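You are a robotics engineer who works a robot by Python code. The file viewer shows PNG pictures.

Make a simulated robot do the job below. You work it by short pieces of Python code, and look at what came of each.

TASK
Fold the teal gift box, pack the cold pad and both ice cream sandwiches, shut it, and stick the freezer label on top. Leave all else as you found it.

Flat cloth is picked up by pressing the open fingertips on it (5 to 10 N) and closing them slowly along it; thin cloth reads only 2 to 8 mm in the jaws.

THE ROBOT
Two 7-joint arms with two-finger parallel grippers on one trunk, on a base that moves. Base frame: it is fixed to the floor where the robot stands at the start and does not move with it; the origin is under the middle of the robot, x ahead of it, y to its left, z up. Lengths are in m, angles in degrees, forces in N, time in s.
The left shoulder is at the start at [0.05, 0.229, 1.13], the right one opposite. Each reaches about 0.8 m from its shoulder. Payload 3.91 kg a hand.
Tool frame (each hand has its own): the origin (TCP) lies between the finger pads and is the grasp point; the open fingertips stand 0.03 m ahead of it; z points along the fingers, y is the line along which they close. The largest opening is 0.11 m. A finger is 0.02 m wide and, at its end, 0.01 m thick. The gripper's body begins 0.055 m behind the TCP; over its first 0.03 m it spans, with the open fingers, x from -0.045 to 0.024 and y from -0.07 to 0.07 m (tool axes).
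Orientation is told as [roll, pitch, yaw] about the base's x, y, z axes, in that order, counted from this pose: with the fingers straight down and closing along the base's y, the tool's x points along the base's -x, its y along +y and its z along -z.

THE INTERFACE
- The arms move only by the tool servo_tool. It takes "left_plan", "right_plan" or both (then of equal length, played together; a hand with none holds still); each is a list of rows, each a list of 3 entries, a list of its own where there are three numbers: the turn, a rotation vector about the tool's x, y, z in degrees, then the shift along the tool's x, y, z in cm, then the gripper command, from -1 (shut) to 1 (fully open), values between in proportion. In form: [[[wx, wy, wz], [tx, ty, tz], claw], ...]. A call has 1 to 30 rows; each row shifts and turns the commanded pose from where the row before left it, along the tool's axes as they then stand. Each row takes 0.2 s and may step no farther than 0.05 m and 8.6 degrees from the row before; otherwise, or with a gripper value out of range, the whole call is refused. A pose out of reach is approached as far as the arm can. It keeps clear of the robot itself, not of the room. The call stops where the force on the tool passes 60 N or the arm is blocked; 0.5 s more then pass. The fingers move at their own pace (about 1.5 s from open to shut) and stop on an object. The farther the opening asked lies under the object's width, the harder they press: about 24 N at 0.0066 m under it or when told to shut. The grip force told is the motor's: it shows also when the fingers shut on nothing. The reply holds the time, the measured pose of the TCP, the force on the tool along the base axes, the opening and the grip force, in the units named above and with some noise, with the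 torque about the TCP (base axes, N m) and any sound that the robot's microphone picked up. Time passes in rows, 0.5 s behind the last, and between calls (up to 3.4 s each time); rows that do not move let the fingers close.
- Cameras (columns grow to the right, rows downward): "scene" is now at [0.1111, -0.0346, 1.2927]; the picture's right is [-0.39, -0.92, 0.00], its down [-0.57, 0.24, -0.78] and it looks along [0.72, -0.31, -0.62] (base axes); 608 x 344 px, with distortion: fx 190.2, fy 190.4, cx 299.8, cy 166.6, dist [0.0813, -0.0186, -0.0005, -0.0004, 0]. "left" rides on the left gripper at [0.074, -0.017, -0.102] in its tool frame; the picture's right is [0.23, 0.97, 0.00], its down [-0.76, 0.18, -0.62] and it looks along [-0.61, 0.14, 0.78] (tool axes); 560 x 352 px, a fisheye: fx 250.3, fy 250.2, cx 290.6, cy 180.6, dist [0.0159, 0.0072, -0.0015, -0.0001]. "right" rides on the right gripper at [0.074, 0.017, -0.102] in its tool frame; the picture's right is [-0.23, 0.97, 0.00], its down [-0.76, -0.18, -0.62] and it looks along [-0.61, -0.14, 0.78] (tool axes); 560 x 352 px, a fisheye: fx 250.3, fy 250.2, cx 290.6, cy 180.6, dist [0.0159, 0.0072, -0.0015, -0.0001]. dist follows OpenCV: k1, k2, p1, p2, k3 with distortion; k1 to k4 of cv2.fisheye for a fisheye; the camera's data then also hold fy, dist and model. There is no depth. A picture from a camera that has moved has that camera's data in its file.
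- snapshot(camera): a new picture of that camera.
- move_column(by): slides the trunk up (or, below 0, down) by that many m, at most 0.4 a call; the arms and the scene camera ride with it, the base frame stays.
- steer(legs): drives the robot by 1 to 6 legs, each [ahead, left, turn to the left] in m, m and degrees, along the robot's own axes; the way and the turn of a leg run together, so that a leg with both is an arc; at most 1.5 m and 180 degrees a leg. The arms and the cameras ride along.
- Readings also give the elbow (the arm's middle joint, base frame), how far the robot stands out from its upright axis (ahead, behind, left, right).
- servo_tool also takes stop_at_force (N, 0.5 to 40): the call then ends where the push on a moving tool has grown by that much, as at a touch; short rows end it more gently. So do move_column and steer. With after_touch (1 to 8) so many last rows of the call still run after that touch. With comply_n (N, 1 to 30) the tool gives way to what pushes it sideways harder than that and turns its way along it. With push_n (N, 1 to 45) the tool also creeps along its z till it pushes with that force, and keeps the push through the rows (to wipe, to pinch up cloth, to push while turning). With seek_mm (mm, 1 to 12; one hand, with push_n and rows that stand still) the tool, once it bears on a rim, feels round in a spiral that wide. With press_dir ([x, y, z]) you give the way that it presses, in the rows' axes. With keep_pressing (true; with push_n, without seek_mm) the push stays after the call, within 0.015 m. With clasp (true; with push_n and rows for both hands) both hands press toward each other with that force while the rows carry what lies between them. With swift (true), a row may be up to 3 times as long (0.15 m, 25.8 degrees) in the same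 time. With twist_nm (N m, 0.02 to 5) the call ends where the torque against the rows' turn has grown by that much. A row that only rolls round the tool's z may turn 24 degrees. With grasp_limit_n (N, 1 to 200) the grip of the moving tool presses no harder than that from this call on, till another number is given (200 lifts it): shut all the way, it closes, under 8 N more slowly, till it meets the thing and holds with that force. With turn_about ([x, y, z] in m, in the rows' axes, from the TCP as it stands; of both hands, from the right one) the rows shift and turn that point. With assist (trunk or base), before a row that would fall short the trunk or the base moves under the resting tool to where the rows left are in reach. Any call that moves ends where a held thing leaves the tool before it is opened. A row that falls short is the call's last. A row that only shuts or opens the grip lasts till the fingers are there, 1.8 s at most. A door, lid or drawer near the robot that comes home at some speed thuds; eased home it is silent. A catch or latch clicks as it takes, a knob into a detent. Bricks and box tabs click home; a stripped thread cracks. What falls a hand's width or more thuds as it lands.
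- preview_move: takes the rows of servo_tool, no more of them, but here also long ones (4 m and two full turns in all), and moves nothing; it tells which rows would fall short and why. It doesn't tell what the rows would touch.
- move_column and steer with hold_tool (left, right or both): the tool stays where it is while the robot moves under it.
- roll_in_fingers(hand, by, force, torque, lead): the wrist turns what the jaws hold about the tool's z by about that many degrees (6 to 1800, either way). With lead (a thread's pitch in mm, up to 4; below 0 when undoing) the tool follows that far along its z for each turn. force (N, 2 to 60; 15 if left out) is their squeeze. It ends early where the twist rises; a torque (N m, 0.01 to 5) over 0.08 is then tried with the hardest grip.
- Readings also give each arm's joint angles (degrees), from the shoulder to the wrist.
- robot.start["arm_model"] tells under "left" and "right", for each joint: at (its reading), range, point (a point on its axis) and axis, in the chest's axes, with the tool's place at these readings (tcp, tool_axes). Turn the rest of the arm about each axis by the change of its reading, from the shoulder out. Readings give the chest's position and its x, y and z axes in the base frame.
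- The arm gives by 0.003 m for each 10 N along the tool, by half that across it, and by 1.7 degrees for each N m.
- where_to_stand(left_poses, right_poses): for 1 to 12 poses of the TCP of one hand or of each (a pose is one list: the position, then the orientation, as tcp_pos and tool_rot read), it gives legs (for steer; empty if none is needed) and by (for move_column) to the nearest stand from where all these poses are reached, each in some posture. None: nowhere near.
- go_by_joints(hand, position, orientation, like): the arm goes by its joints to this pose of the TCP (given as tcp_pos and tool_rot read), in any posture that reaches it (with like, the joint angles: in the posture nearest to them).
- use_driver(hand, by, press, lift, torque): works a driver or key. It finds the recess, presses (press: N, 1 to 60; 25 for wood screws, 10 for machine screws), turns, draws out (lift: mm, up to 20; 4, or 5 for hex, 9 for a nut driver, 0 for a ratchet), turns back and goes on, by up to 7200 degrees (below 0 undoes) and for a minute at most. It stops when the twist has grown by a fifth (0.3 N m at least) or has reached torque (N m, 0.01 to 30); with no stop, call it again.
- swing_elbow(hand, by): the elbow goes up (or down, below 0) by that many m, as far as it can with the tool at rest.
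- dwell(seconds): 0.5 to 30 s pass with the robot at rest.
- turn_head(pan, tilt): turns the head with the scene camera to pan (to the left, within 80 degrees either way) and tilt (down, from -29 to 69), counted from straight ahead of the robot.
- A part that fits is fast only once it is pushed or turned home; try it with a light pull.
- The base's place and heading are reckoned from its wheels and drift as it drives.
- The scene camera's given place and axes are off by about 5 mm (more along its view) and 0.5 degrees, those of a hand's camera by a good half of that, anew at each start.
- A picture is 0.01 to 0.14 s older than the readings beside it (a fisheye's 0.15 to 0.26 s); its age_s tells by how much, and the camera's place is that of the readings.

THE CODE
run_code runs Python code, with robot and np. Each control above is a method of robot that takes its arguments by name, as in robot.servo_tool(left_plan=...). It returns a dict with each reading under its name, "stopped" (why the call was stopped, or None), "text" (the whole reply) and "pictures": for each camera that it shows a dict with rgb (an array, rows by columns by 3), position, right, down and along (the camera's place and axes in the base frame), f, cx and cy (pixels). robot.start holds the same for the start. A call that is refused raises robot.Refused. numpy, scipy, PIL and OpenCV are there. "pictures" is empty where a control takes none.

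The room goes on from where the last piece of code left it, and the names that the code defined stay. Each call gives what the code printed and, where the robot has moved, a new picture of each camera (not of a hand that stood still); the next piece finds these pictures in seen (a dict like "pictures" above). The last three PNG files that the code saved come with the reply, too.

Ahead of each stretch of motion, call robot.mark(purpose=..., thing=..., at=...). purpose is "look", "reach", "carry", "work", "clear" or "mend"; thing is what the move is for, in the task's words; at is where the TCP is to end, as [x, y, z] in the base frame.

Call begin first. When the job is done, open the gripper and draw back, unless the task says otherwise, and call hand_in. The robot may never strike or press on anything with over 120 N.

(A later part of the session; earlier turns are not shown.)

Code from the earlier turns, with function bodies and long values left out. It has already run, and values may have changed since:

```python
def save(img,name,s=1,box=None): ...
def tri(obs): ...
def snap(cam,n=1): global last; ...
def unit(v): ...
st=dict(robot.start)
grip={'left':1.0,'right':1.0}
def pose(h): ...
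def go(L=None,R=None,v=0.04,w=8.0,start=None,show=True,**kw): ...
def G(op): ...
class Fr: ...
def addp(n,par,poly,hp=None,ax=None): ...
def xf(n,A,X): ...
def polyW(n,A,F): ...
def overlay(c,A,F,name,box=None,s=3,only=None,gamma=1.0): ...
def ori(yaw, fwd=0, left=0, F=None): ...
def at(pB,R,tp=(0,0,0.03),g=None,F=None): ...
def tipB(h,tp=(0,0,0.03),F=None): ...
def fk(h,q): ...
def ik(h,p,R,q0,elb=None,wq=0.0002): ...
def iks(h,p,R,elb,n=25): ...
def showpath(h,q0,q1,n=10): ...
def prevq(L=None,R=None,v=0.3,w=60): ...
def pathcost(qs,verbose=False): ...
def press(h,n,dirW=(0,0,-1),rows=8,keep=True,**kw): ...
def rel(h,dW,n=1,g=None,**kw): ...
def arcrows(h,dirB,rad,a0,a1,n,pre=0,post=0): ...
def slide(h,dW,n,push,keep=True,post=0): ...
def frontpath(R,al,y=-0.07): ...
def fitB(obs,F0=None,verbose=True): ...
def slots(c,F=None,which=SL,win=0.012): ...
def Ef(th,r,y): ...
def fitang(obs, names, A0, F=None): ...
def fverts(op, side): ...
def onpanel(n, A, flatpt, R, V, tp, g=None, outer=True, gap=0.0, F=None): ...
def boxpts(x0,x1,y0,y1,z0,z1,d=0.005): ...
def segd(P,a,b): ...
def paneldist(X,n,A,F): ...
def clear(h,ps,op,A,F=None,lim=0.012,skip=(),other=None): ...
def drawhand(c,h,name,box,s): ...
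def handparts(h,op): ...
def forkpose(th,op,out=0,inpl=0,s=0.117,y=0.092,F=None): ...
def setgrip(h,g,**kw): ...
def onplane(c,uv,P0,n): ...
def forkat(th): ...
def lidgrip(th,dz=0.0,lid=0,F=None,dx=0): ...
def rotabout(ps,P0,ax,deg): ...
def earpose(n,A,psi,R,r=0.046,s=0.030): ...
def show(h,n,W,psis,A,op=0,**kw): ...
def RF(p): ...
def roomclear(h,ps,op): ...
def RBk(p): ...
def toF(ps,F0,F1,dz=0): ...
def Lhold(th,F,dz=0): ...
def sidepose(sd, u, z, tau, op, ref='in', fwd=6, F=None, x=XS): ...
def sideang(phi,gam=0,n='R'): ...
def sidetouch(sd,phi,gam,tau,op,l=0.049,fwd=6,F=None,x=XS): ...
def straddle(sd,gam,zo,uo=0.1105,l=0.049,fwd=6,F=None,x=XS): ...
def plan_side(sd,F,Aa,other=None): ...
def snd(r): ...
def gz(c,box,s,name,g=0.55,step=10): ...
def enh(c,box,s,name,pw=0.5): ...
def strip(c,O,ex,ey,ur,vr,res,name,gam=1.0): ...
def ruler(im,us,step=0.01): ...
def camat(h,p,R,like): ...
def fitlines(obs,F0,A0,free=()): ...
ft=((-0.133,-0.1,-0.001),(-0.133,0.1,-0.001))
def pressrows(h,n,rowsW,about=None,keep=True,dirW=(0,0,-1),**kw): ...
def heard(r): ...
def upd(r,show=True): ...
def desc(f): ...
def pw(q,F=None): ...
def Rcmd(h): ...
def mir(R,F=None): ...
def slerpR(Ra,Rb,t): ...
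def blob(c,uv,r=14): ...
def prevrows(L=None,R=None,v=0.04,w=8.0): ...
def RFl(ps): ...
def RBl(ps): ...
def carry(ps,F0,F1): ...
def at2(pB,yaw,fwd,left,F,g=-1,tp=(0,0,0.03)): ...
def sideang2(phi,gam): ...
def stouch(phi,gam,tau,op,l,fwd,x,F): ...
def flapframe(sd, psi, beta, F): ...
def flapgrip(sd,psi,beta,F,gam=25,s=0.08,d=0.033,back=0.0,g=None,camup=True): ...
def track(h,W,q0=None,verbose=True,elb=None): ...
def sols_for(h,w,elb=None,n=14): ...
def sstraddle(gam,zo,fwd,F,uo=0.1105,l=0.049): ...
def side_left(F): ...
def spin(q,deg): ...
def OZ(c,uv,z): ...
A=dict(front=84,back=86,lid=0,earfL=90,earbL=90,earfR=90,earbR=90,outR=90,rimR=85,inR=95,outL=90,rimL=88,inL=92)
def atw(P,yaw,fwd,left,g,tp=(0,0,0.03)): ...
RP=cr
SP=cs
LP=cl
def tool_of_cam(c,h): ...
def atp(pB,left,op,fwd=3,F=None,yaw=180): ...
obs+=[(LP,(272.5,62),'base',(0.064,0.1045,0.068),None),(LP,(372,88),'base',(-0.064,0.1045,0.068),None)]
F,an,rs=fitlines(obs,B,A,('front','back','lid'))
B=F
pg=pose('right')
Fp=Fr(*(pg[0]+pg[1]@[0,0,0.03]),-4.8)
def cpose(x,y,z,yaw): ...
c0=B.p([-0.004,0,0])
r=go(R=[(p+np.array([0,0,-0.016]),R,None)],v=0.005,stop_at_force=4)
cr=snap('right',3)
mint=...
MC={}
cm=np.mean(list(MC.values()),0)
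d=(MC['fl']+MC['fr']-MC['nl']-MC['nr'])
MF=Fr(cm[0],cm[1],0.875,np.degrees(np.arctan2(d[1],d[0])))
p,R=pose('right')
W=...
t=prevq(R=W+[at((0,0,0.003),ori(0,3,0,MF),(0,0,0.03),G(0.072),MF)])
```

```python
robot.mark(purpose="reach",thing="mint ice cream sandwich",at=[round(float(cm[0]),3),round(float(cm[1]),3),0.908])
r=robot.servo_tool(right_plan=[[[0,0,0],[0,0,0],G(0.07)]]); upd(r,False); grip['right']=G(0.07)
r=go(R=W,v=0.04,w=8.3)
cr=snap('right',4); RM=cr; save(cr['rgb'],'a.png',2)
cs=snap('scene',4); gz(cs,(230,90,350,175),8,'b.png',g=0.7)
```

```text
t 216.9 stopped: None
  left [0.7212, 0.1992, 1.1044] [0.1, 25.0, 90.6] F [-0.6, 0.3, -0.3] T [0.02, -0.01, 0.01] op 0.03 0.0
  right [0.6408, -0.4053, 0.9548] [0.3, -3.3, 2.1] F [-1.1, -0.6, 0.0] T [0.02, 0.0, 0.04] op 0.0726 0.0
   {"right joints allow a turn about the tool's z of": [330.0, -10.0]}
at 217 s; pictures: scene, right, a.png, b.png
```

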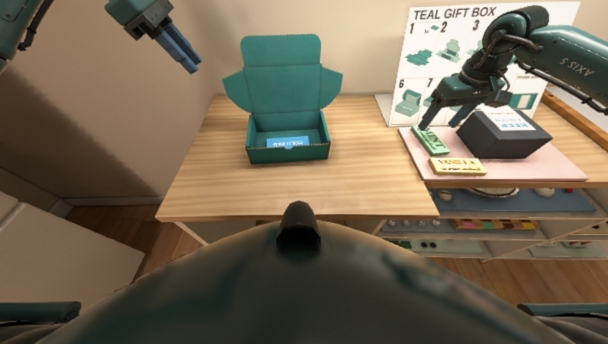

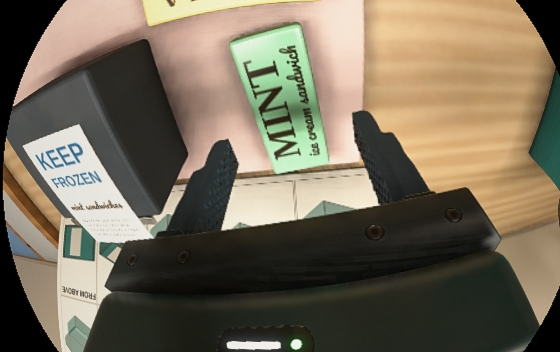

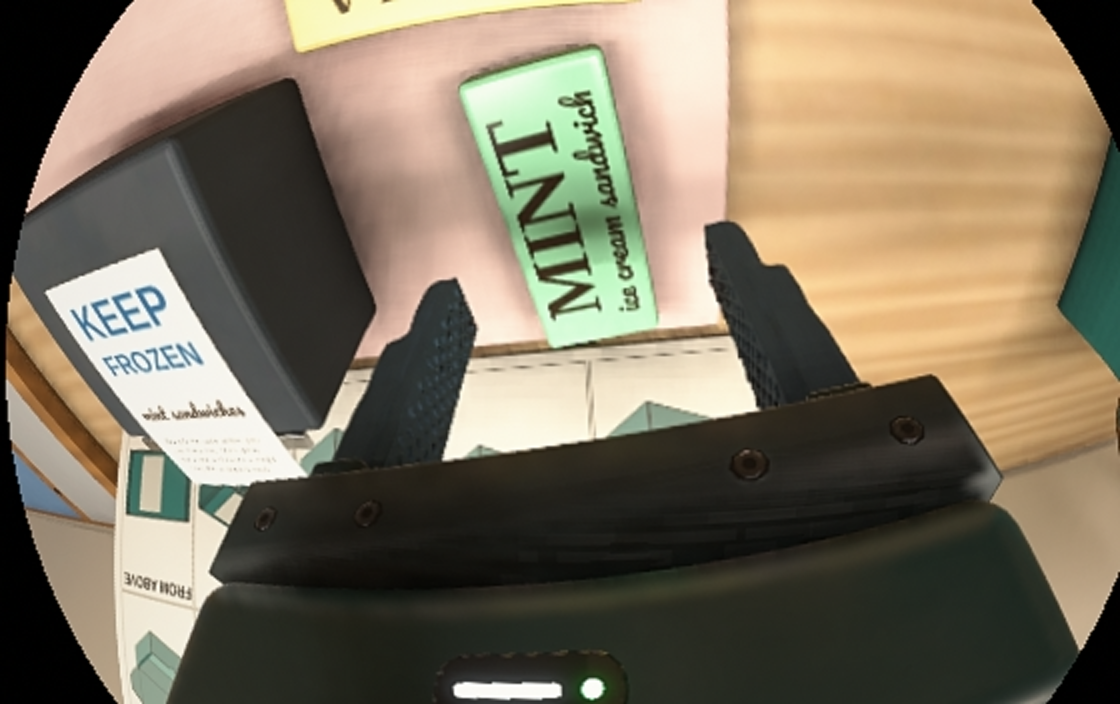

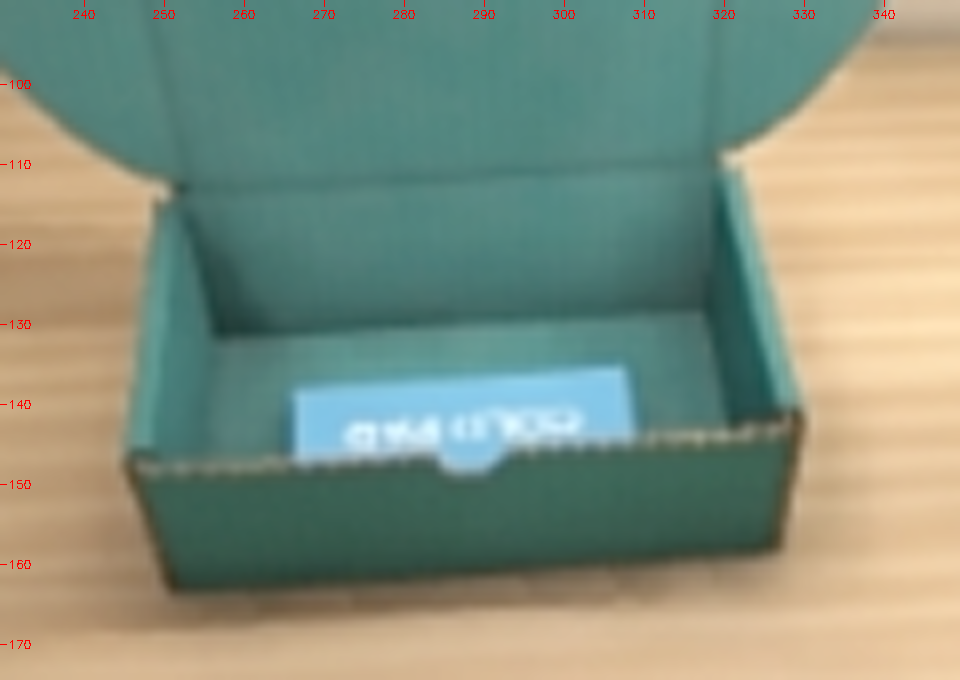

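```python
m2={'fl':(329.5,164),'fr':(276.5,174),'nl':(301.5,24.5),'nr':(229.5,44)}
MC={}
for k in mint:
    X=tri([(RP,mint[k][0]),(RM,m2[k])]); MC[k]=X[0]; print(k,np.round(X[0],4),np.round(X[1],1).tolist())
for z in (0.884,0.888):
    P={k:OZ(RM,m2[k],z) for k in m2}; cm=np.mean(list(P.values()),0); d=P['fl']+P['fr']-P['nl']-P['nr']; print(z,cm,np.degrees(np.arctan2(d[1],d[0])),np.linalg.norm(d)/2,np.linalg.norm(P['fl']-P['fr']),np.linalg.norm(P['nl']-P['nr']))
for k,(a,b) in {'blk fl bot':(None,(187.5,154)),'blk nl bot':(None,(147,38.5))}.items():
    print(k,[np.round(OZ(RM,b,z),4).tolist() for z in (0.868,0.874)])
for k,(a,b) in {'blk nl top':((152,210),(87,69.5)),'lab nl':((153.5,187),(79.5,124.5)),'lab nr':(None,(23,145)),'lab fl':((97.5,64.5),(153,238.5))}.items():
    if a: X=tri([(RP,a),(RM,b)]); print(k,np.round(X[0],4),np.round(X[1],1).tolist())
print('vanilla fr',OZ(RM,(149.5,26),0.886))
gz(RM,(0,100,200,260),6,'a.png',g=0.8)
```

```text
fl [ 0.699  -0.379   0.8832] [[0.7, 0.2], [0.6, 1.1]]
fr [ 0.6995 -0.4268  0.8842] [[0.6, 0.2], [0.4, 0.8]]
nl [ 0.5813 -0.3834  0.8834] [[0.7, 0.6], [1.0, 1.9]]
nr [ 0.584  -0.4313  0.8859] [[1.3, 1.2], [1.8, 2.8]]
0.884 [ 0.6394 -0.4057  0.884 ] 2.4239742328391327 0.1169987754827222 0.04756302025675158 0.0486729236427299
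0.888 [ 0.6375 -0.4053  0.888 ] 2.423974232839141 0.11424424280508312 0.04644323166918826 0.047527004310352464
blk fl bot [[0.6695, -0.5082, 0.868], [0.6659, -0.5043, 0.874]]
blk nl bot [[0.5582, -0.4978, 0.868], [0.5583, -0.4943, 0.874]]
blk nl top [ 0.5608 -0.4935  0.945 ] [[1.3, 1.9], [2.9, 2.8]]
lab nl [ 0.5859 -0.5172  0.9485] [[1.3, 1.6], [2.2, 2.1]]
lab fl [ 0.699  -0.5306  0.9479] [[5.2, 2.6], [3.0, 5.0]]
vanilla fr [ 0.5508 -0.482   0.886 ]
at 217 s; pictures: a.png
```

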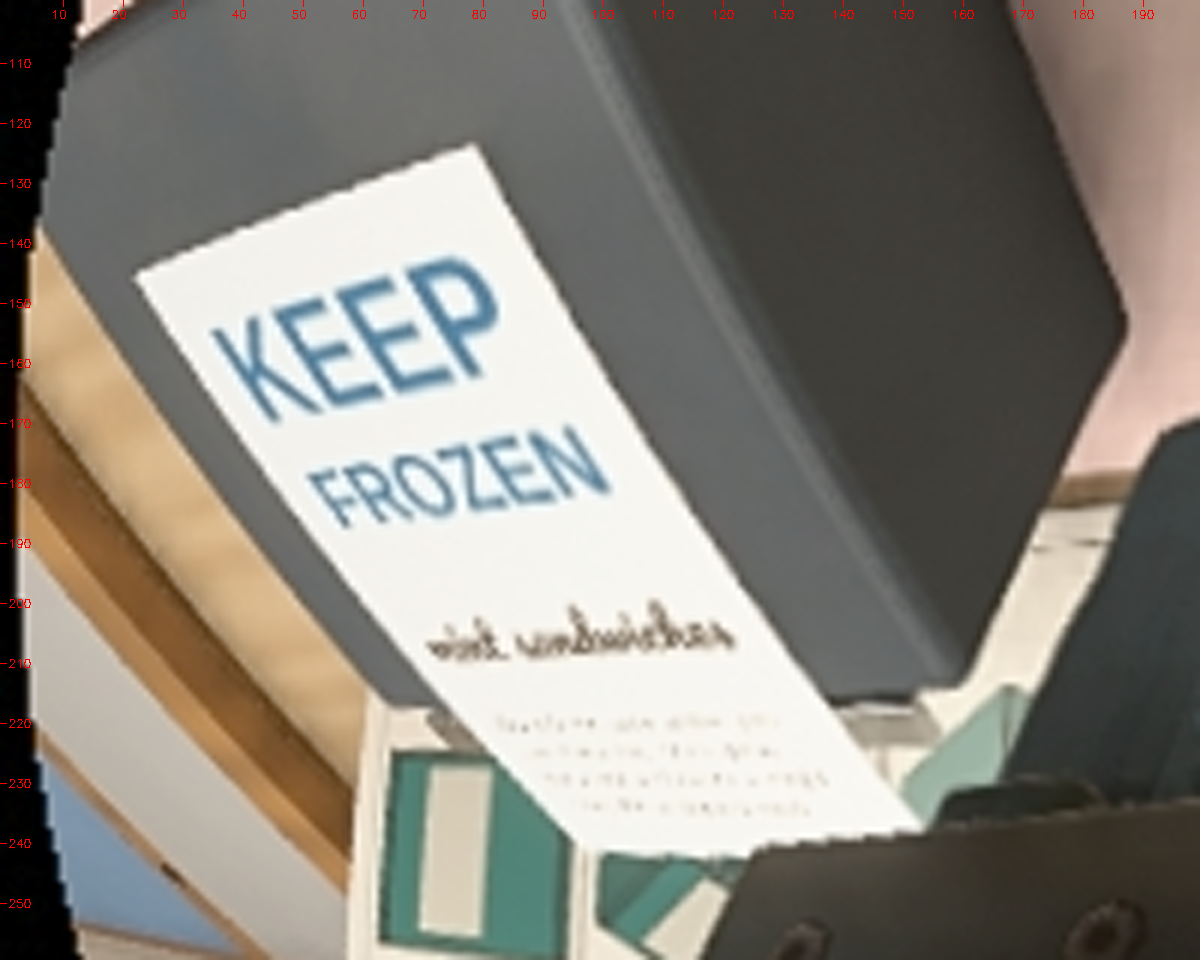

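```python
MF=Fr(0.640,-0.405,0.874,2.4)
def mp(z,g): return at((0,0,z),ori(0,0,0,MF),(0,0,0.03),g,MF)
r=go(R=[mp(0.012,G(0.066))],v=0.02,w=4,show=False)
r=go(R=[mp(-0.0005,G(0.066))],v=0.005,stop_at_force=4)
print(tipB('right',F=MF))
r=robot.servo_tool(right_plan=[[[0,0,0],[0,0,0],-1]],grasp_limit_n=10); upd(r); grip['right']=-1
cr=snap('right',3); save(cr['rgb'],'a.png',2)
```

```text
t 218.7 stopped: None
  left [0.7213, 0.1991, 1.1043] [0.1, 25.0, 90.6] F [0.5, -0.9, 0.5] T [0.03, 0.0, 0.02] op 0.03 0.1
  right [0.6394, -0.406, 0.9027] [-0.2, 0.2, 2.3] F [0.3, 0.0, -0.7] T [0.03, 0.0, 0.0] op 0.0664 0.1
   {"right joints allow a turn about the tool's z of": [330.0, -10.0]}
[-0.0007 -0.0011 -0.0013]
t 220.1 stopped: None
  left [0.7212, 0.1991, 1.1043] [0.1, 25.0, 90.6] F [1.5, -0.5, 0.2] T [-0.01, 0.05, -0.02] op 0.03 0.0
  right [0.6394, -0.406, 0.9027] [-0.2, 0.2, 2.3] F [0.2, 0.1, 0.2] T [-0.02, -0.01, 0.0] op 0.0477 8.4
   {"right joints allow a turn about the tool's z of": [330.0, -10.0]}
at 220 s; pictures: scene, right, a.png
```

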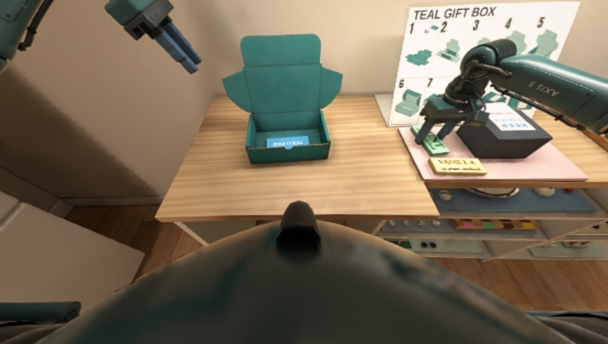

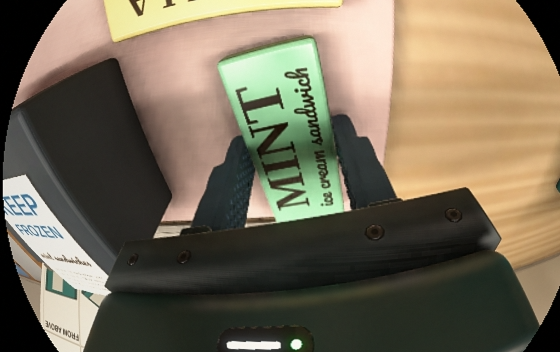

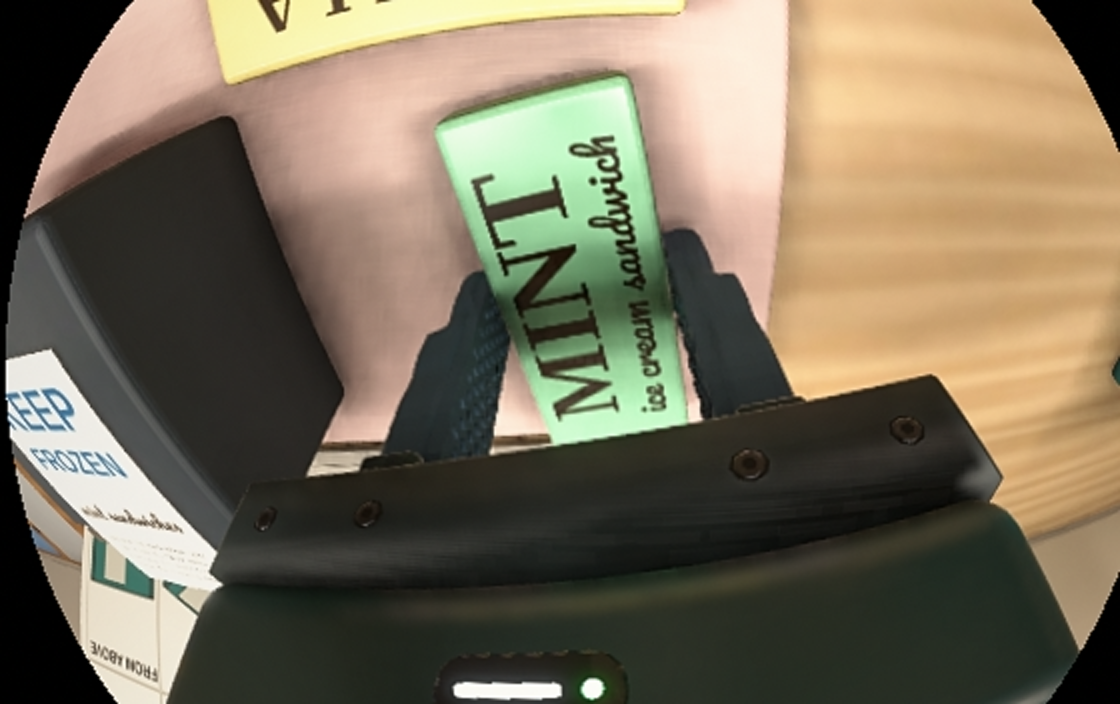

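```python
RM2=cr
pg=pose('right'); Fp=Fr(*(pg[0]+pg[1]@[0,0,0.03]),2.4)
c0=np.array([0.6745,0.003])
W=[cpose(0.638,-0.40,0.92,0),cpose(0.635,-0.33,0.965,-25),cpose(0.645,-0.19,0.975,-70),cpose(c0[0]-0.003,c0[1]-0.03,0.965,-90),cpose(c0[0],c0[1],0.94,-90),cpose(c0[0],c0[1],0.888,-90)]
for q in W: print(pw(q),clear('right',q,0.048,A,lim=0.015),roomclear('right',q,0.048))
t=prevq(R=W); print(t); assert t.startswith('every')
robot.mark(purpose="carry",thing="mint ice cream sandwich",at=[round(float(x),3) for x in W[-1][0]-[0,0,0.01]])
r=go(R=W,v=0.04,w=8.3)
assert not r['stopped'] and st['right_opening']>0.045
p,R=pose('right')
r=go(R=[(p+np.array([0,0,-0.02]),R,None)],v=0.005,stop_at_force=3.5)
print(tipB('right'))
cr=snap('right',3); save(cr['rgb'],'a.png',2)
```

```text
([-0.0433, -0.4021, 0.057], [-0.2, 0.2, -0.2], None) [] card 94 block 77
([-0.0463, -0.3321, 0.102], [-0.2, 0.2, -25.2], None) [] card 122 block 153
([-0.0362, -0.1921, 0.112], [-0.2, 0.2, -70.2], None) [] card 9000 block 303
([-0.0095, -0.0291, 0.102], [-0.2, 0.2, -90.2], None) [] card 9000 block 459
([-0.0065, 0.0009, 0.077], [-0.2, 0.2, -90.2], None) [] card 9000 block 483
([-0.0065, 0.0009, 0.025], [-0.2, 0.2, -90.2], None) [] card 9000 block 475
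every row is in reach
t 224.6 stopped: None
  left [0.7212, 0.1991, 1.1044] [0.0, 25.0, 90.6] F [-0.5, 0.0, -0.4] T [0.04, -0.02, -0.04] op 0.03 0.1
  right [0.6756, 0.0037, 0.918] [0.3, 0.5, -90.1] F [-0.4, -0.2, -1.2] T [0.02, 0.0, -0.01] op 0.0477 8.3
   {"right joints allow a turn about the tool's z of": [220.0, -140.0]}
t 225.9 stopped: stopped in row 4 (right hand): the force on the tool changed by as much as was asked; the commanded pose now lies on the row's line, as far along as the tool got
  left [0.7211, 0.1992, 1.1043] [0.1, 25.0, 90.7] F [0.6, 0.0, -0.8] T [-0.02, 0.0, -0.01] op 0.03 0.0
  right [0.675, 0.0039, 0.9058] [0.3, 0.5, -90.1] F [0.0, -0.6, -0.5] T [0.0, 0.02, 0.03] op 0.0477 8.8
   {"right joints allow a turn about the tool's z of": [210.0, -140.0], 'stopped in row 4 (right hand)': "the force on the tool changed by as much as was asked; the commanded pose now lies on the row's line, as far along as the tool got"}
[-0.0058  0.0021  0.0128]
at 226 s; pictures: scene, right, a.png
```

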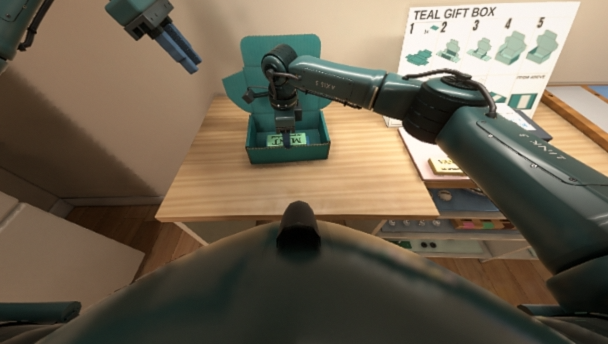

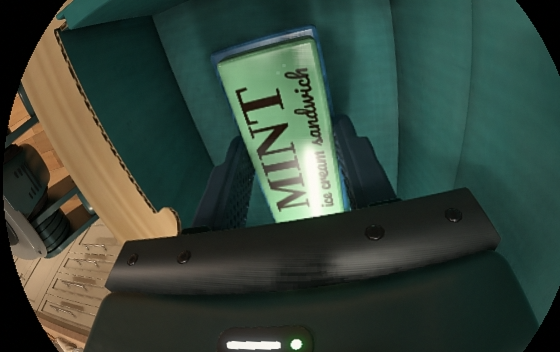

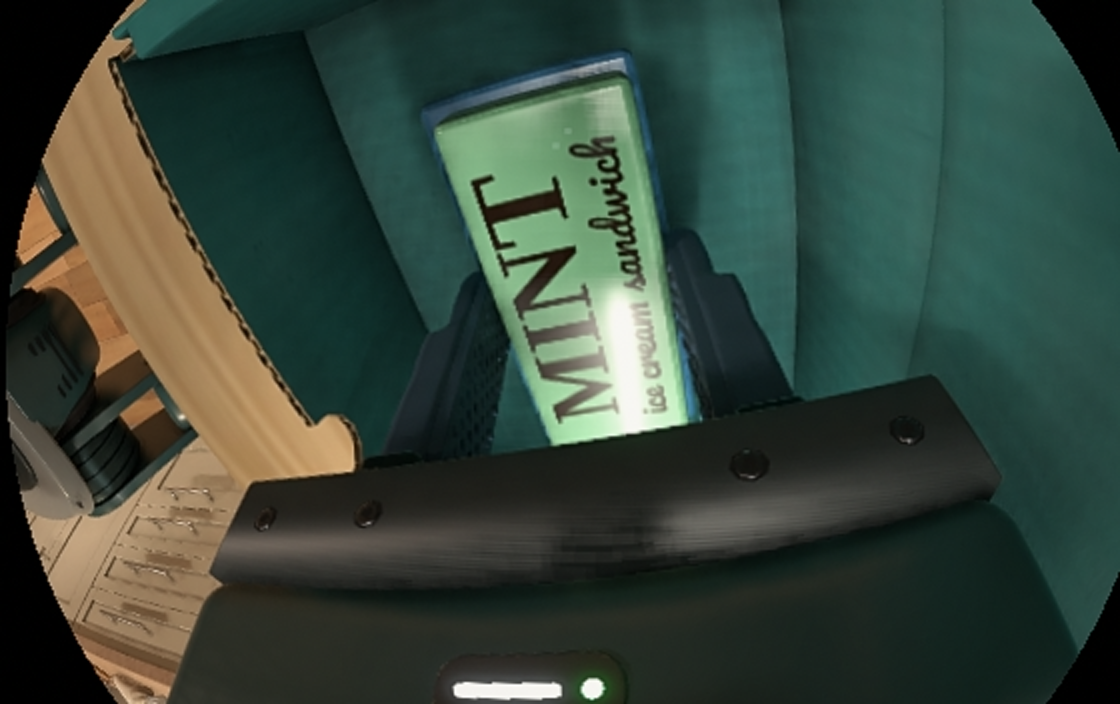

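```python
RB2=cr
fr_=OZ(RM2,(114,42),0.884); fl_=OZ(RM2,(342.5,7),0.884); print(fr_,fl_,np.linalg.norm(fr_-fl_))
ax=unit(fl_-fr_); nrm=np.array([ax[1],-ax[0],0]); cv=(fr_+fl_)/2-nrm*0.0238+np.array([0.0015,0,0]); yv=np.degrees(np.arctan2(nrm[1],nrm[0])); print(cv,yv)
VF=Fr(cv[0],cv[1],0.873,yv)
def vp(z,g,y=0): return at((0,y,z),ori(-90,0,0,VF),(0,0,0.03),g,VF)
p,R=pose('right')
W=[(p+[0,0,0.04],R,G(0.066)),(p+[-0.006,-0.025,0.092],R,G(0.066)),atw((0.615,-0.2,0.975),-88,0,0,G(0.07)),vp(0.075,G(0.07),0.06),vp(0.035,G(0.07))]
for q in W+[vp(0,G(0.07))]: print(pw(q),clear('right',q,0.07,A,lim=0.012),roomclear('right',q,0.07))
t=prevq(R=W+[vp(0,G(0.07))]); print(t); assert t.startswith('every')
robot.mark(purpose="reach",thing="vanilla ice cream sandwich",at=[round(float(cv[0]),3),round(float(cv[1]),3),0.903])
r=robot.servo_tool(right_plan=[[[0,0,0],[0,0,0],G(0.066)]]); upd(r,False); grip['right']=G(0.066)
r=go(R=W,v=0.042,w=8.3)
cr=snap('right',3); RV=cr; save(cr['rgb'],'a.png',2)
```

```text
[ 0.5516 -0.4833  0.884 ] [ 0.5671 -0.3678  0.884 ] 0.11648502349583714
[ 0.5373 -0.4224  0.884 ] -7.666827437244557
([-0.0058, 0.0021, 0.0528], [0.3, 0.5, -90.2], 0.066) [] card 9000 block 479
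([-0.0118, -0.0229, 0.1048], [0.3, 0.5, -90.2], 0.066) [] card 9000 block 465
([-0.0662, -0.202, 0.112], [0.0, 0.0, -92.7], 0.07) [] card 9000 block 300
([-0.136, -0.3649, 0.085], [0.0, 0.0, -97.7], 0.07) [] card 165 block 137
([-0.1441, -0.4243, 0.045], [0.0, 0.0, -97.7], 0.07) [] card 145 block 74
([-0.1441, -0.4243, 0.01], [0.0, 0.0, -97.7], 0.07) [] card 126 block 54
every row is in reach
t 230.2 stopped: None
  left [0.7212, 0.1993, 1.1042] [0.1, 25.0, 90.7] F [0.3, 0.0, -0.5] T [-0.01, 0.0, 0.01] op 0.03 0.1
  right [0.5361, -0.4244, 0.9399] [-0.3, -0.3, -97.7] F [-0.1, -0.4, 0.5] T [0.01, 0.0, -0.01] op 0.0696 0.0
   {"right joints allow a turn about the tool's z of": [230.0, -110.0]}
at 230 s; pictures: scene, right, a.png
```

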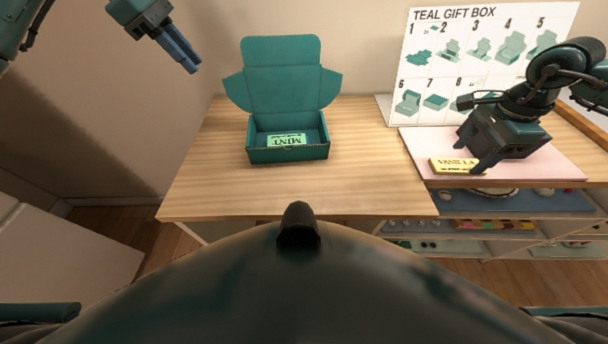

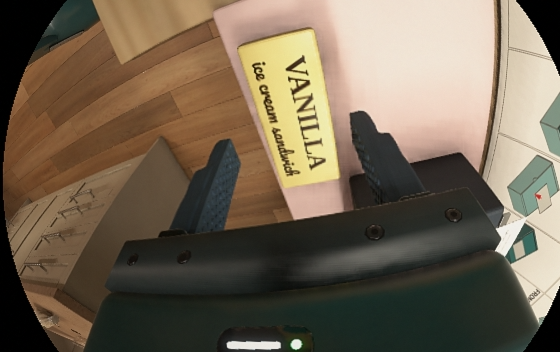

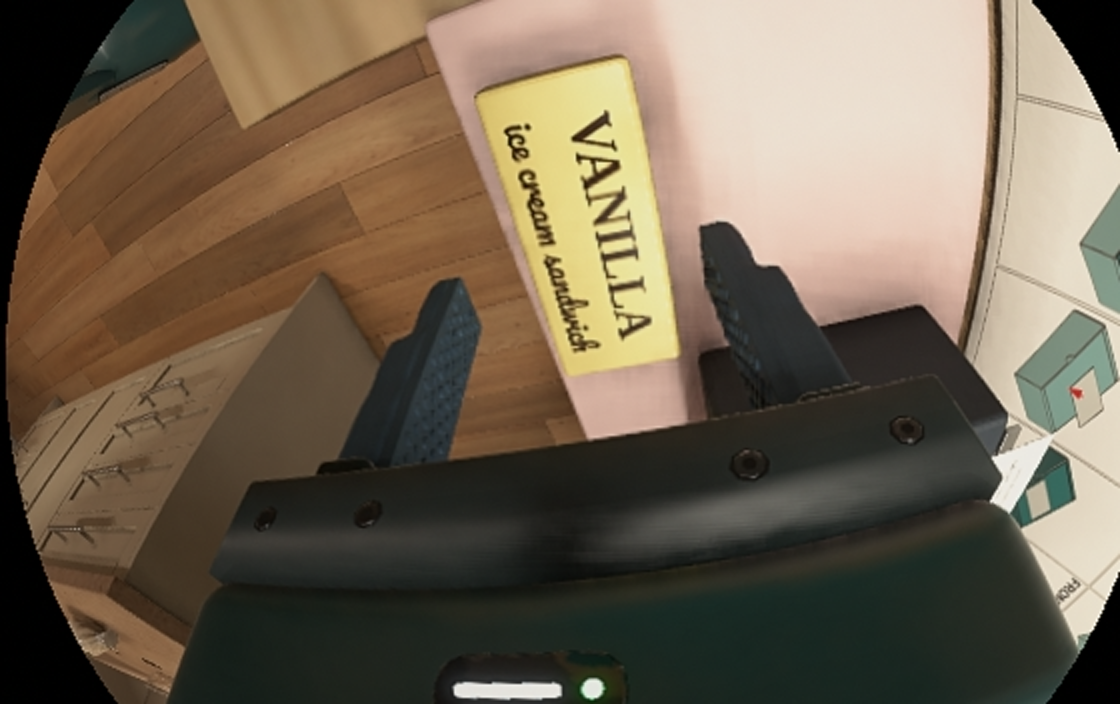

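```python
P=[OZ(RV,uv,0.884) for uv in [(237.5,48),(312.5,30),(339,178),(284,188)]]; cv=np.mean(P,0); d=P[1]+P[2]-P[0]-P[3]; yv=np.degrees(np.arctan2(d[1],d[0])); d2=P[0]+P[1]-P[2]-P[3]; print(cv,yv,np.degrees(np.arctan2(d2[1],d2[0]))-90,np.linalg.norm(d)/2,np.linalg.norm(d2)/2)
VF=Fr(cv[0]-0.0005,cv[1]-0.001,0.873,np.degrees(np.arctan2(d2[1],d2[0]))-90)
r=go(R=[vp(0.016,G(0.07)),vp(0.0005,G(0.066))],v=0.012,w=4)
print(tipB('right',F=VF))
r=robot.servo_tool(right_plan=[[[0,0,0],[0,0,0],-1]],grasp_limit_n=10); upd(r); grip['right']=-1
assert 0.044<st['right_opening']<0.051
pg=pose('right'); Fp=Fr(*(pg[0]+pg[1]@[0,0,0.03]),VF.yaw)
W=[cpose(Fp.o[0]+0.002,Fp.o[1]+0.008,0.915,VF.yaw),cpose(0.56,-0.34,0.96,-5),cpose(0.625,-0.19,0.975,-2),cpose(c0[0]-0.003,c0[1]-0.03,0.965,0),cpose(c0[0],c0[1],0.94,0),cpose(c0[0],c0[1],0.903,0)]
t=prevq(R=W); print(t); assert t.startswith('every')
robot.mark(purpose="carry",thing="vanilla ice cream sandwich",at=[round(float(x),3) for x in W[-1][0]-[0,0,0.01]])
r=go(R=W,v=0.04,w=8.3)
assert not r['stopped'] and st['right_opening']>0.045
p,R=pose('right')
r=go(R=[(p+np.array([0,0,-0.02]),R,None)],v=0.005,stop_at_force=3.5)
print(tipB('right'))
cr=snap('right',3); RB3=cr; save(cr['rgb'],'a.png',2)
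```

```text
[ 0.5407 -0.4238  0.884 ] -7.547683803585315 -7.31430824645355 0.04620755676889724 0.11491931122586271
t 231.2 stopped: None
  left [0.7213, 0.199, 1.1043] [0.1, 25.0, 90.6] F [-0.4, 1.2, 0.2] T [0.0, 0.0, 0.03] op 0.03 0.1
  right [0.5413, -0.4237, 0.9033] [0.2, 0.2, -97.6] F [0.1, -0.1, 0.0] T [-0.01, -0.01, 0.0] op 0.0656 0.1
   {"right joints allow a turn about the tool's z of": [230.0, -110.0]}
[0.0011 0.0013 0.0003]
t 232.6 stopped: None
  left [0.7212, 0.1991, 1.1043] [0.1, 25.0, 90.6] F [-0.2, 0.3, -0.2] T [0.0, 0.03, -0.03] op 0.03 0.0
  right [0.5413, -0.4234, 0.9034] [0.2, 0.3, -97.3] F [-0.4, 0.8, -0.3] T [-0.01, 0.03, -0.02] op 0.0477 9.2
   {"right joints allow a turn about the tool's z of": [230.0, -110.0]}
every row is in reach
t 236.5 stopped: None
  left [0.7212, 0.1992, 1.1044] [0.0, 25.0, 90.6] F [-0.5, -1.4, -0.2] T [-0.01, -0.01, 0.07] op 0.03 0.1
  right [0.675, 0.0034, 0.9333] [0.3, 0.1, -90.2] F [-0.1, 0.3, -0.4] T [0.01, 0.0, -0.01] op 0.0477 9.0
   {"right joints allow a turn about the tool's z of": [200.0, -140.0]}
t 237.7 stopped: stopped in row 4 (right hand): the force on the tool changed by as much as was asked; the commanded pose now lies on the row's line, as far along as the tool got
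  left [0.7211, 0.1992, 1.1043] [0.1, 25.0, 90.7] F [-0.5, -0.4, 0.6] T [0.0, 0.02, -0.02] op 0.03 0.0
  right [0.6741, 0.0021, 0.9229] [0.2, 0.1, -90.2] F [-0.3, -0.1, -1.4] T [-0.01, 0.0, 0.0] op 0.0477 8.5
   {"right joints allow a turn about the tool's z of": [210.0, -140.0], 'stopped in row 4 (right hand)': "the force on the tool changed by as much as was asked; the commanded pose now lies on the row's line, as far along as the tool got"}
[-0.0068  0.0001  0.0299]
at 238 s; pictures: scene, right, a.png
```

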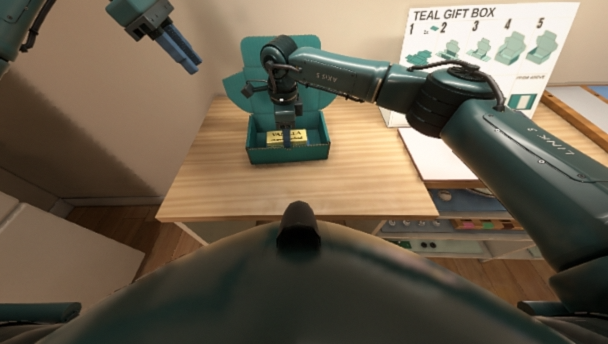

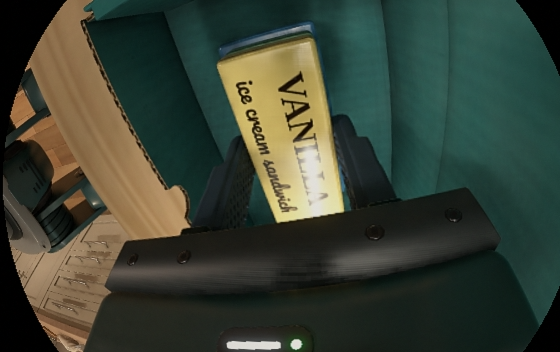

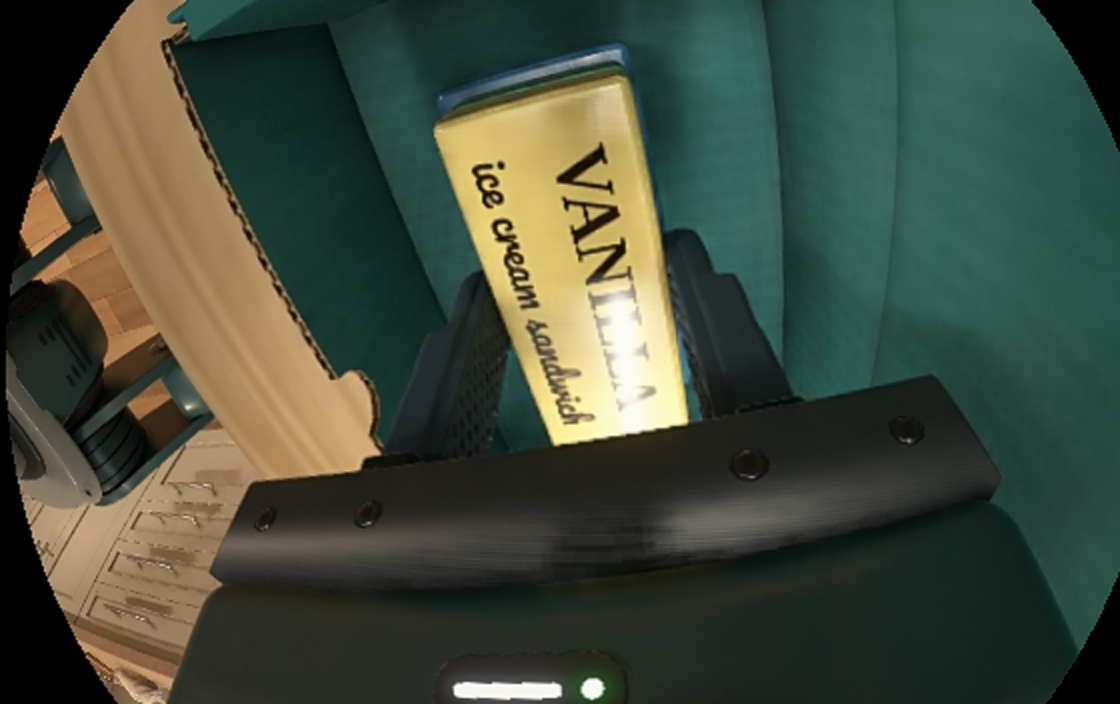

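```python
p,R=pose('right')
Rpre=flapgrip(-1,0,-3,B,back=0.075,g=G(0.03))
W=[(p+[0,0,0.035],R,G(0.064)),(p+[-0.002,-0.03,0.09],R,G(0.05)),at2((0.0,-0.12,0.18),-90,0,12,B,G(0.03)),at2((0.035,-0.16,0.215),-90,0,22,B,G(0.03)),Rpre]
for q in W: print(pw(q),clear('right',q,(q[2]+1)*0.055,A,lim=0.015),roomclear('right',q,0.03))
t=prevq(R=W); print(t); assert t.startswith('every')
Lpre=flapgrip(1,0,-3,B,back=0.075,g=G(0.03)); print(pw(Lpre))
robot.mark(purpose="reach",thing="teal gift box: dust flaps",at=[round(float(x),3) for x in flapgrip(-1,0,-3,B)[0]])
r=robot.servo_tool(right_plan=[[[0,0,0],[0,0,0],G(0.064)]],grasp_limit_n=200); upd(r,False); grip['right']=G(0.064)
pl=pose('left'); Lh=(pl[0],pl[1],G(0.03))
r=go(R=W,L=[Lh,Lh,Lh,Lh,Lpre],v=0.035,w=8.3)
cr=snap('right',4); cl=snap('left',4); cs=snap('scene',6)
save(cr['rgb'],'a.png',2); save(cl['rgb'],'b.png',2); gz(cs,(180,10,380,185),6,'c.png',g=0.7)
```

```text
([-0.0068, 0.0001, 0.0649], [0.2, 0.1, -90.3], 0.064) [] card 9000 block 480
([-0.0088, -0.0299, 0.1199], [0.2, 0.1, -90.3], 0.05) [] card 9000 block 464
([-0.0, -0.12, 0.18], [0.0, 12.0, -90.0], 0.03) [] card 9000 block 383
([0.035, -0.16, 0.215], [0.0, 22.0, -90.0], 0.03) [] card 9000 block 350
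([0.0742, -0.1607, 0.2133], [-3.3, 25.0, -91.4], 0.03) [] card 9000 block 345
every row is in reach
([0.0742, 0.1607, 0.2133], [3.3, 25.0, 91.4], 0.03)
t 241.7 stopped: None
  left [0.7556, 0.1743, 1.1034] [3.4, 24.7, 91.7] F [-0.4, 0.2, -0.3] T [-0.04, -0.01, 0.02] op 0.03 0.1
  right [0.7578, -0.1709, 1.1025] [-3.3, 24.7, -91.2] F [-0.1, -0.3, -0.3] T [-0.02, -0.01, 0.03] op 0.0299 0.1
   {"left joints allow a turn about the tool's z of": [110.0, -230.0], "right joints allow a turn about the tool's z of": [240.0, -100.0]}
at 242 s; pictures: scene, right, left, a.png, b.png, c.png
```

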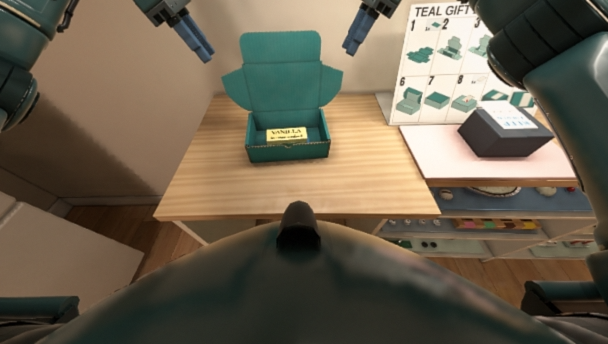

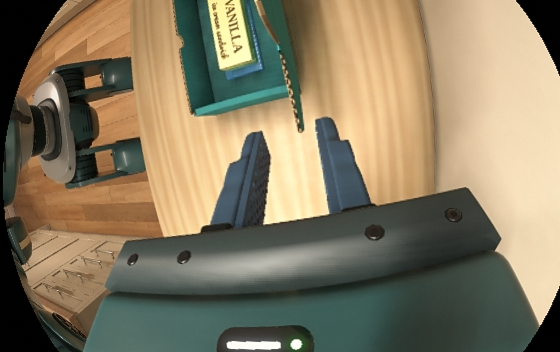

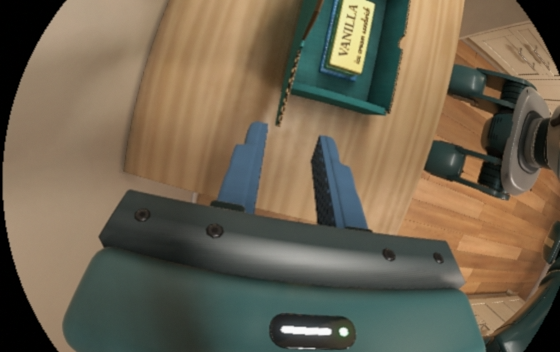

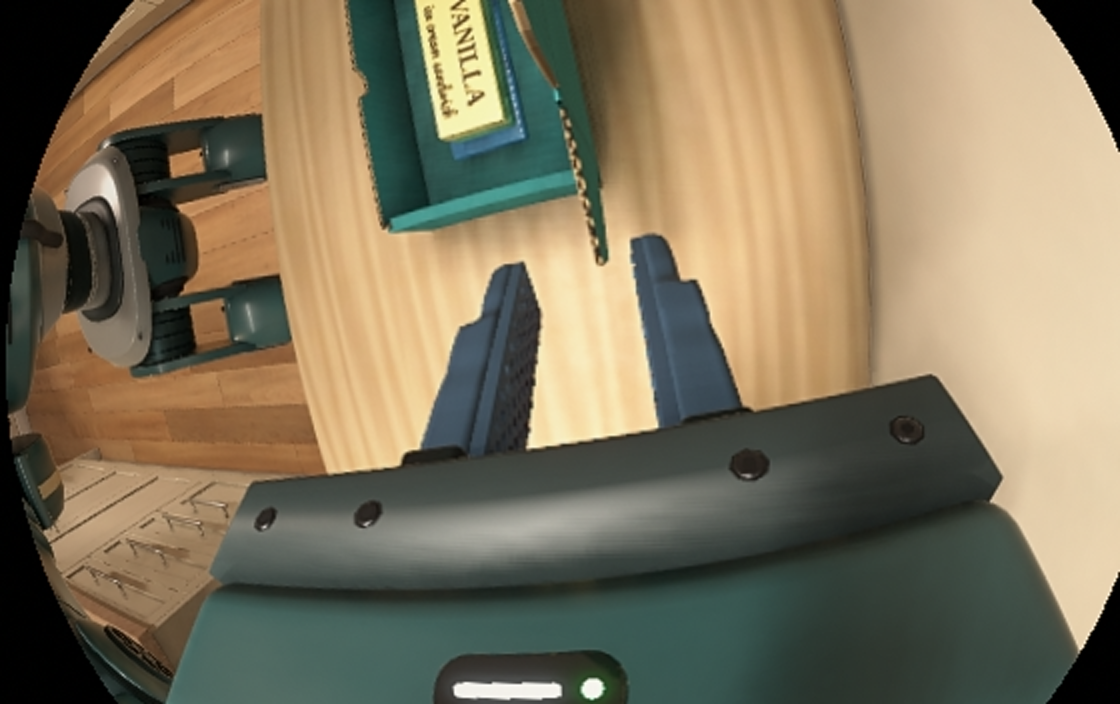

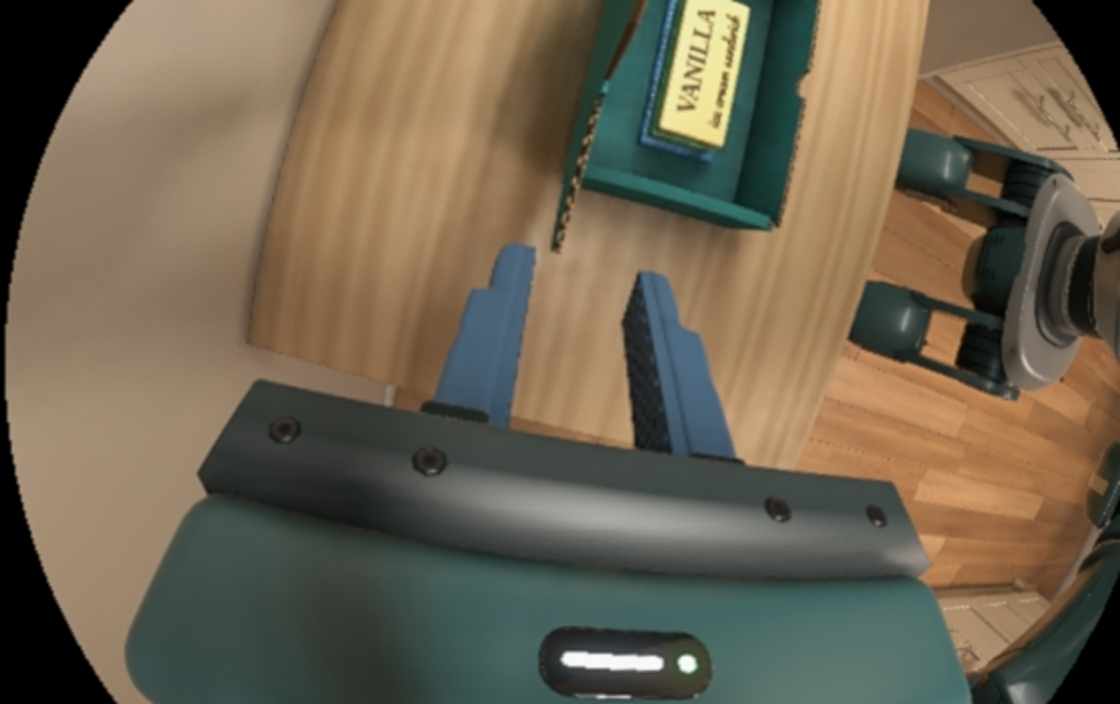

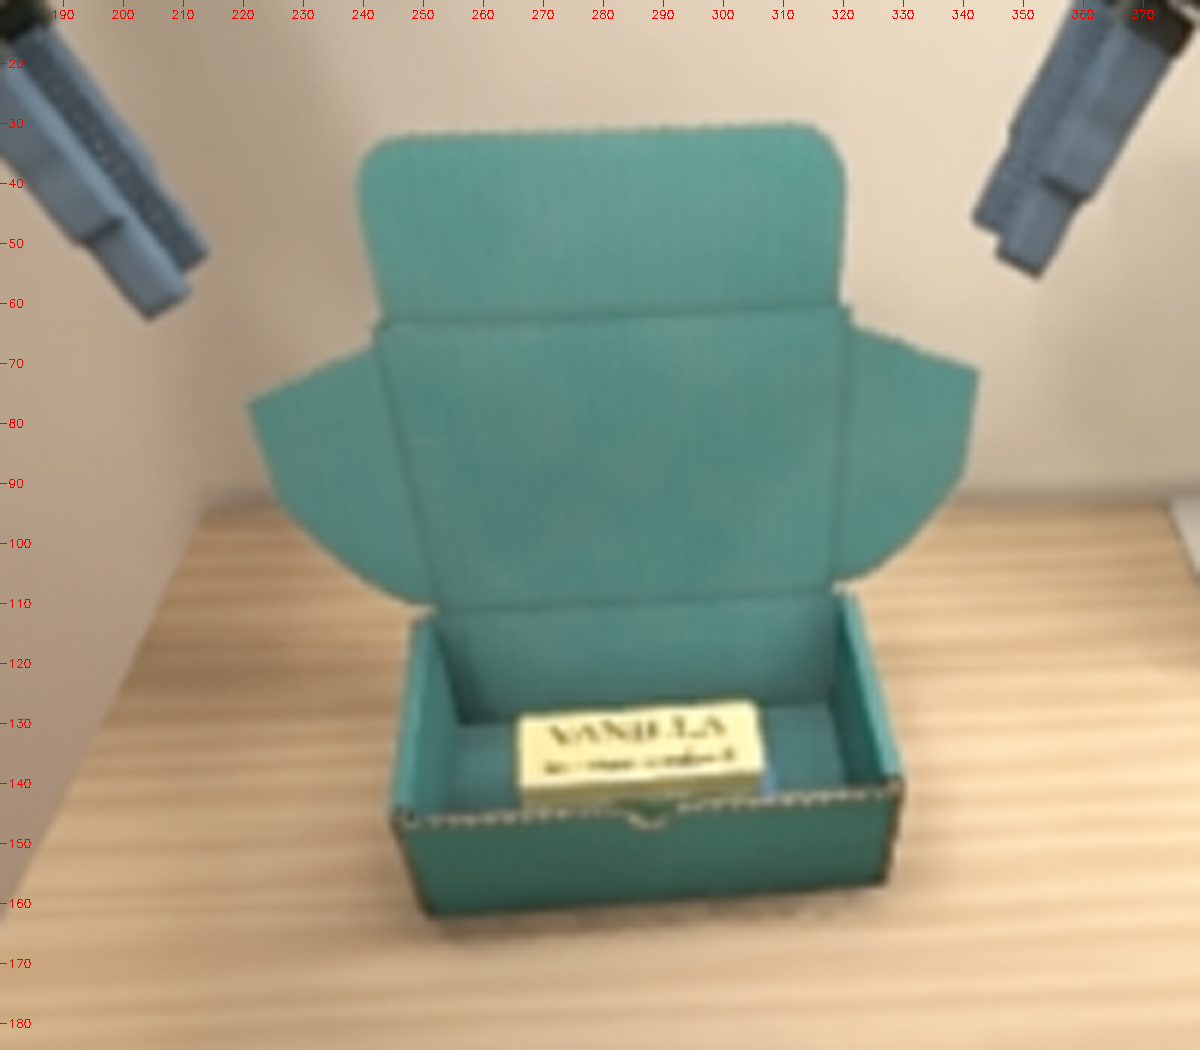

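```python
RF1,LF1,SF1=cr,cl,cs
gz(cr,(160,0,340,150),6,'a.png',g=0.6); gz(cl,(250,0,430,150),6,'b.png',g=0.6)
obsP={'flapR tip':[(cr,(301,131.5)),(cs,(342.6,71.2))],'flapL tip':[(cl,(277.7,125.3)),(cs,(220.7,76.8))],'lidR corner':[(cr,(279.3,46)),(cs,(321.3,60.3))],'lidL corner':[(cl,(302,43)),(cs,(241.7,63.8))],
'frontR top':[(cr,(193,115)),(cs,(329,141))],'frontL top':[(cl,(388,112.5)),(cs,(245,146.5))],'notch':[(cr,(182.5,41)),(cl,(399.5,43.5)),(cs,(287.6,147))]}
for k,o in obsP.items():
    X=tri(o); print(k,np.round(B.inv(X[0]),4),np.round(X[1],1).tolist())
```

```text
flapR tip [ 0.077  -0.1547  0.1632] [[0.1, -1.7], [0.5, -0.0]]
flapL tip [0.0784 0.1552 0.1595] [[0.1, 2.0], [0.7, -0.1]]
lidR corner [ 0.0775 -0.094   0.1921] [[-0.1, 1.7], [-0.5, -0.2]]
lidL corner [0.0771 0.0949 0.1907] [[0.2, 4.1], [1.1, -0.5]]
frontR top [-0.071  -0.1059  0.0631] [[-0.0, -0.6], [0.3, 0.0]]
frontL top [-0.0714  0.1058  0.0616] [[0.0, 1.2], [0.6, -0.2]]
notch [-0.072   0.002   0.0541] [[-0.3, 1.7], [-0.5, 1.3], [-0.2, -0.7]]
at 242 s; pictures: a.png, b.png
```

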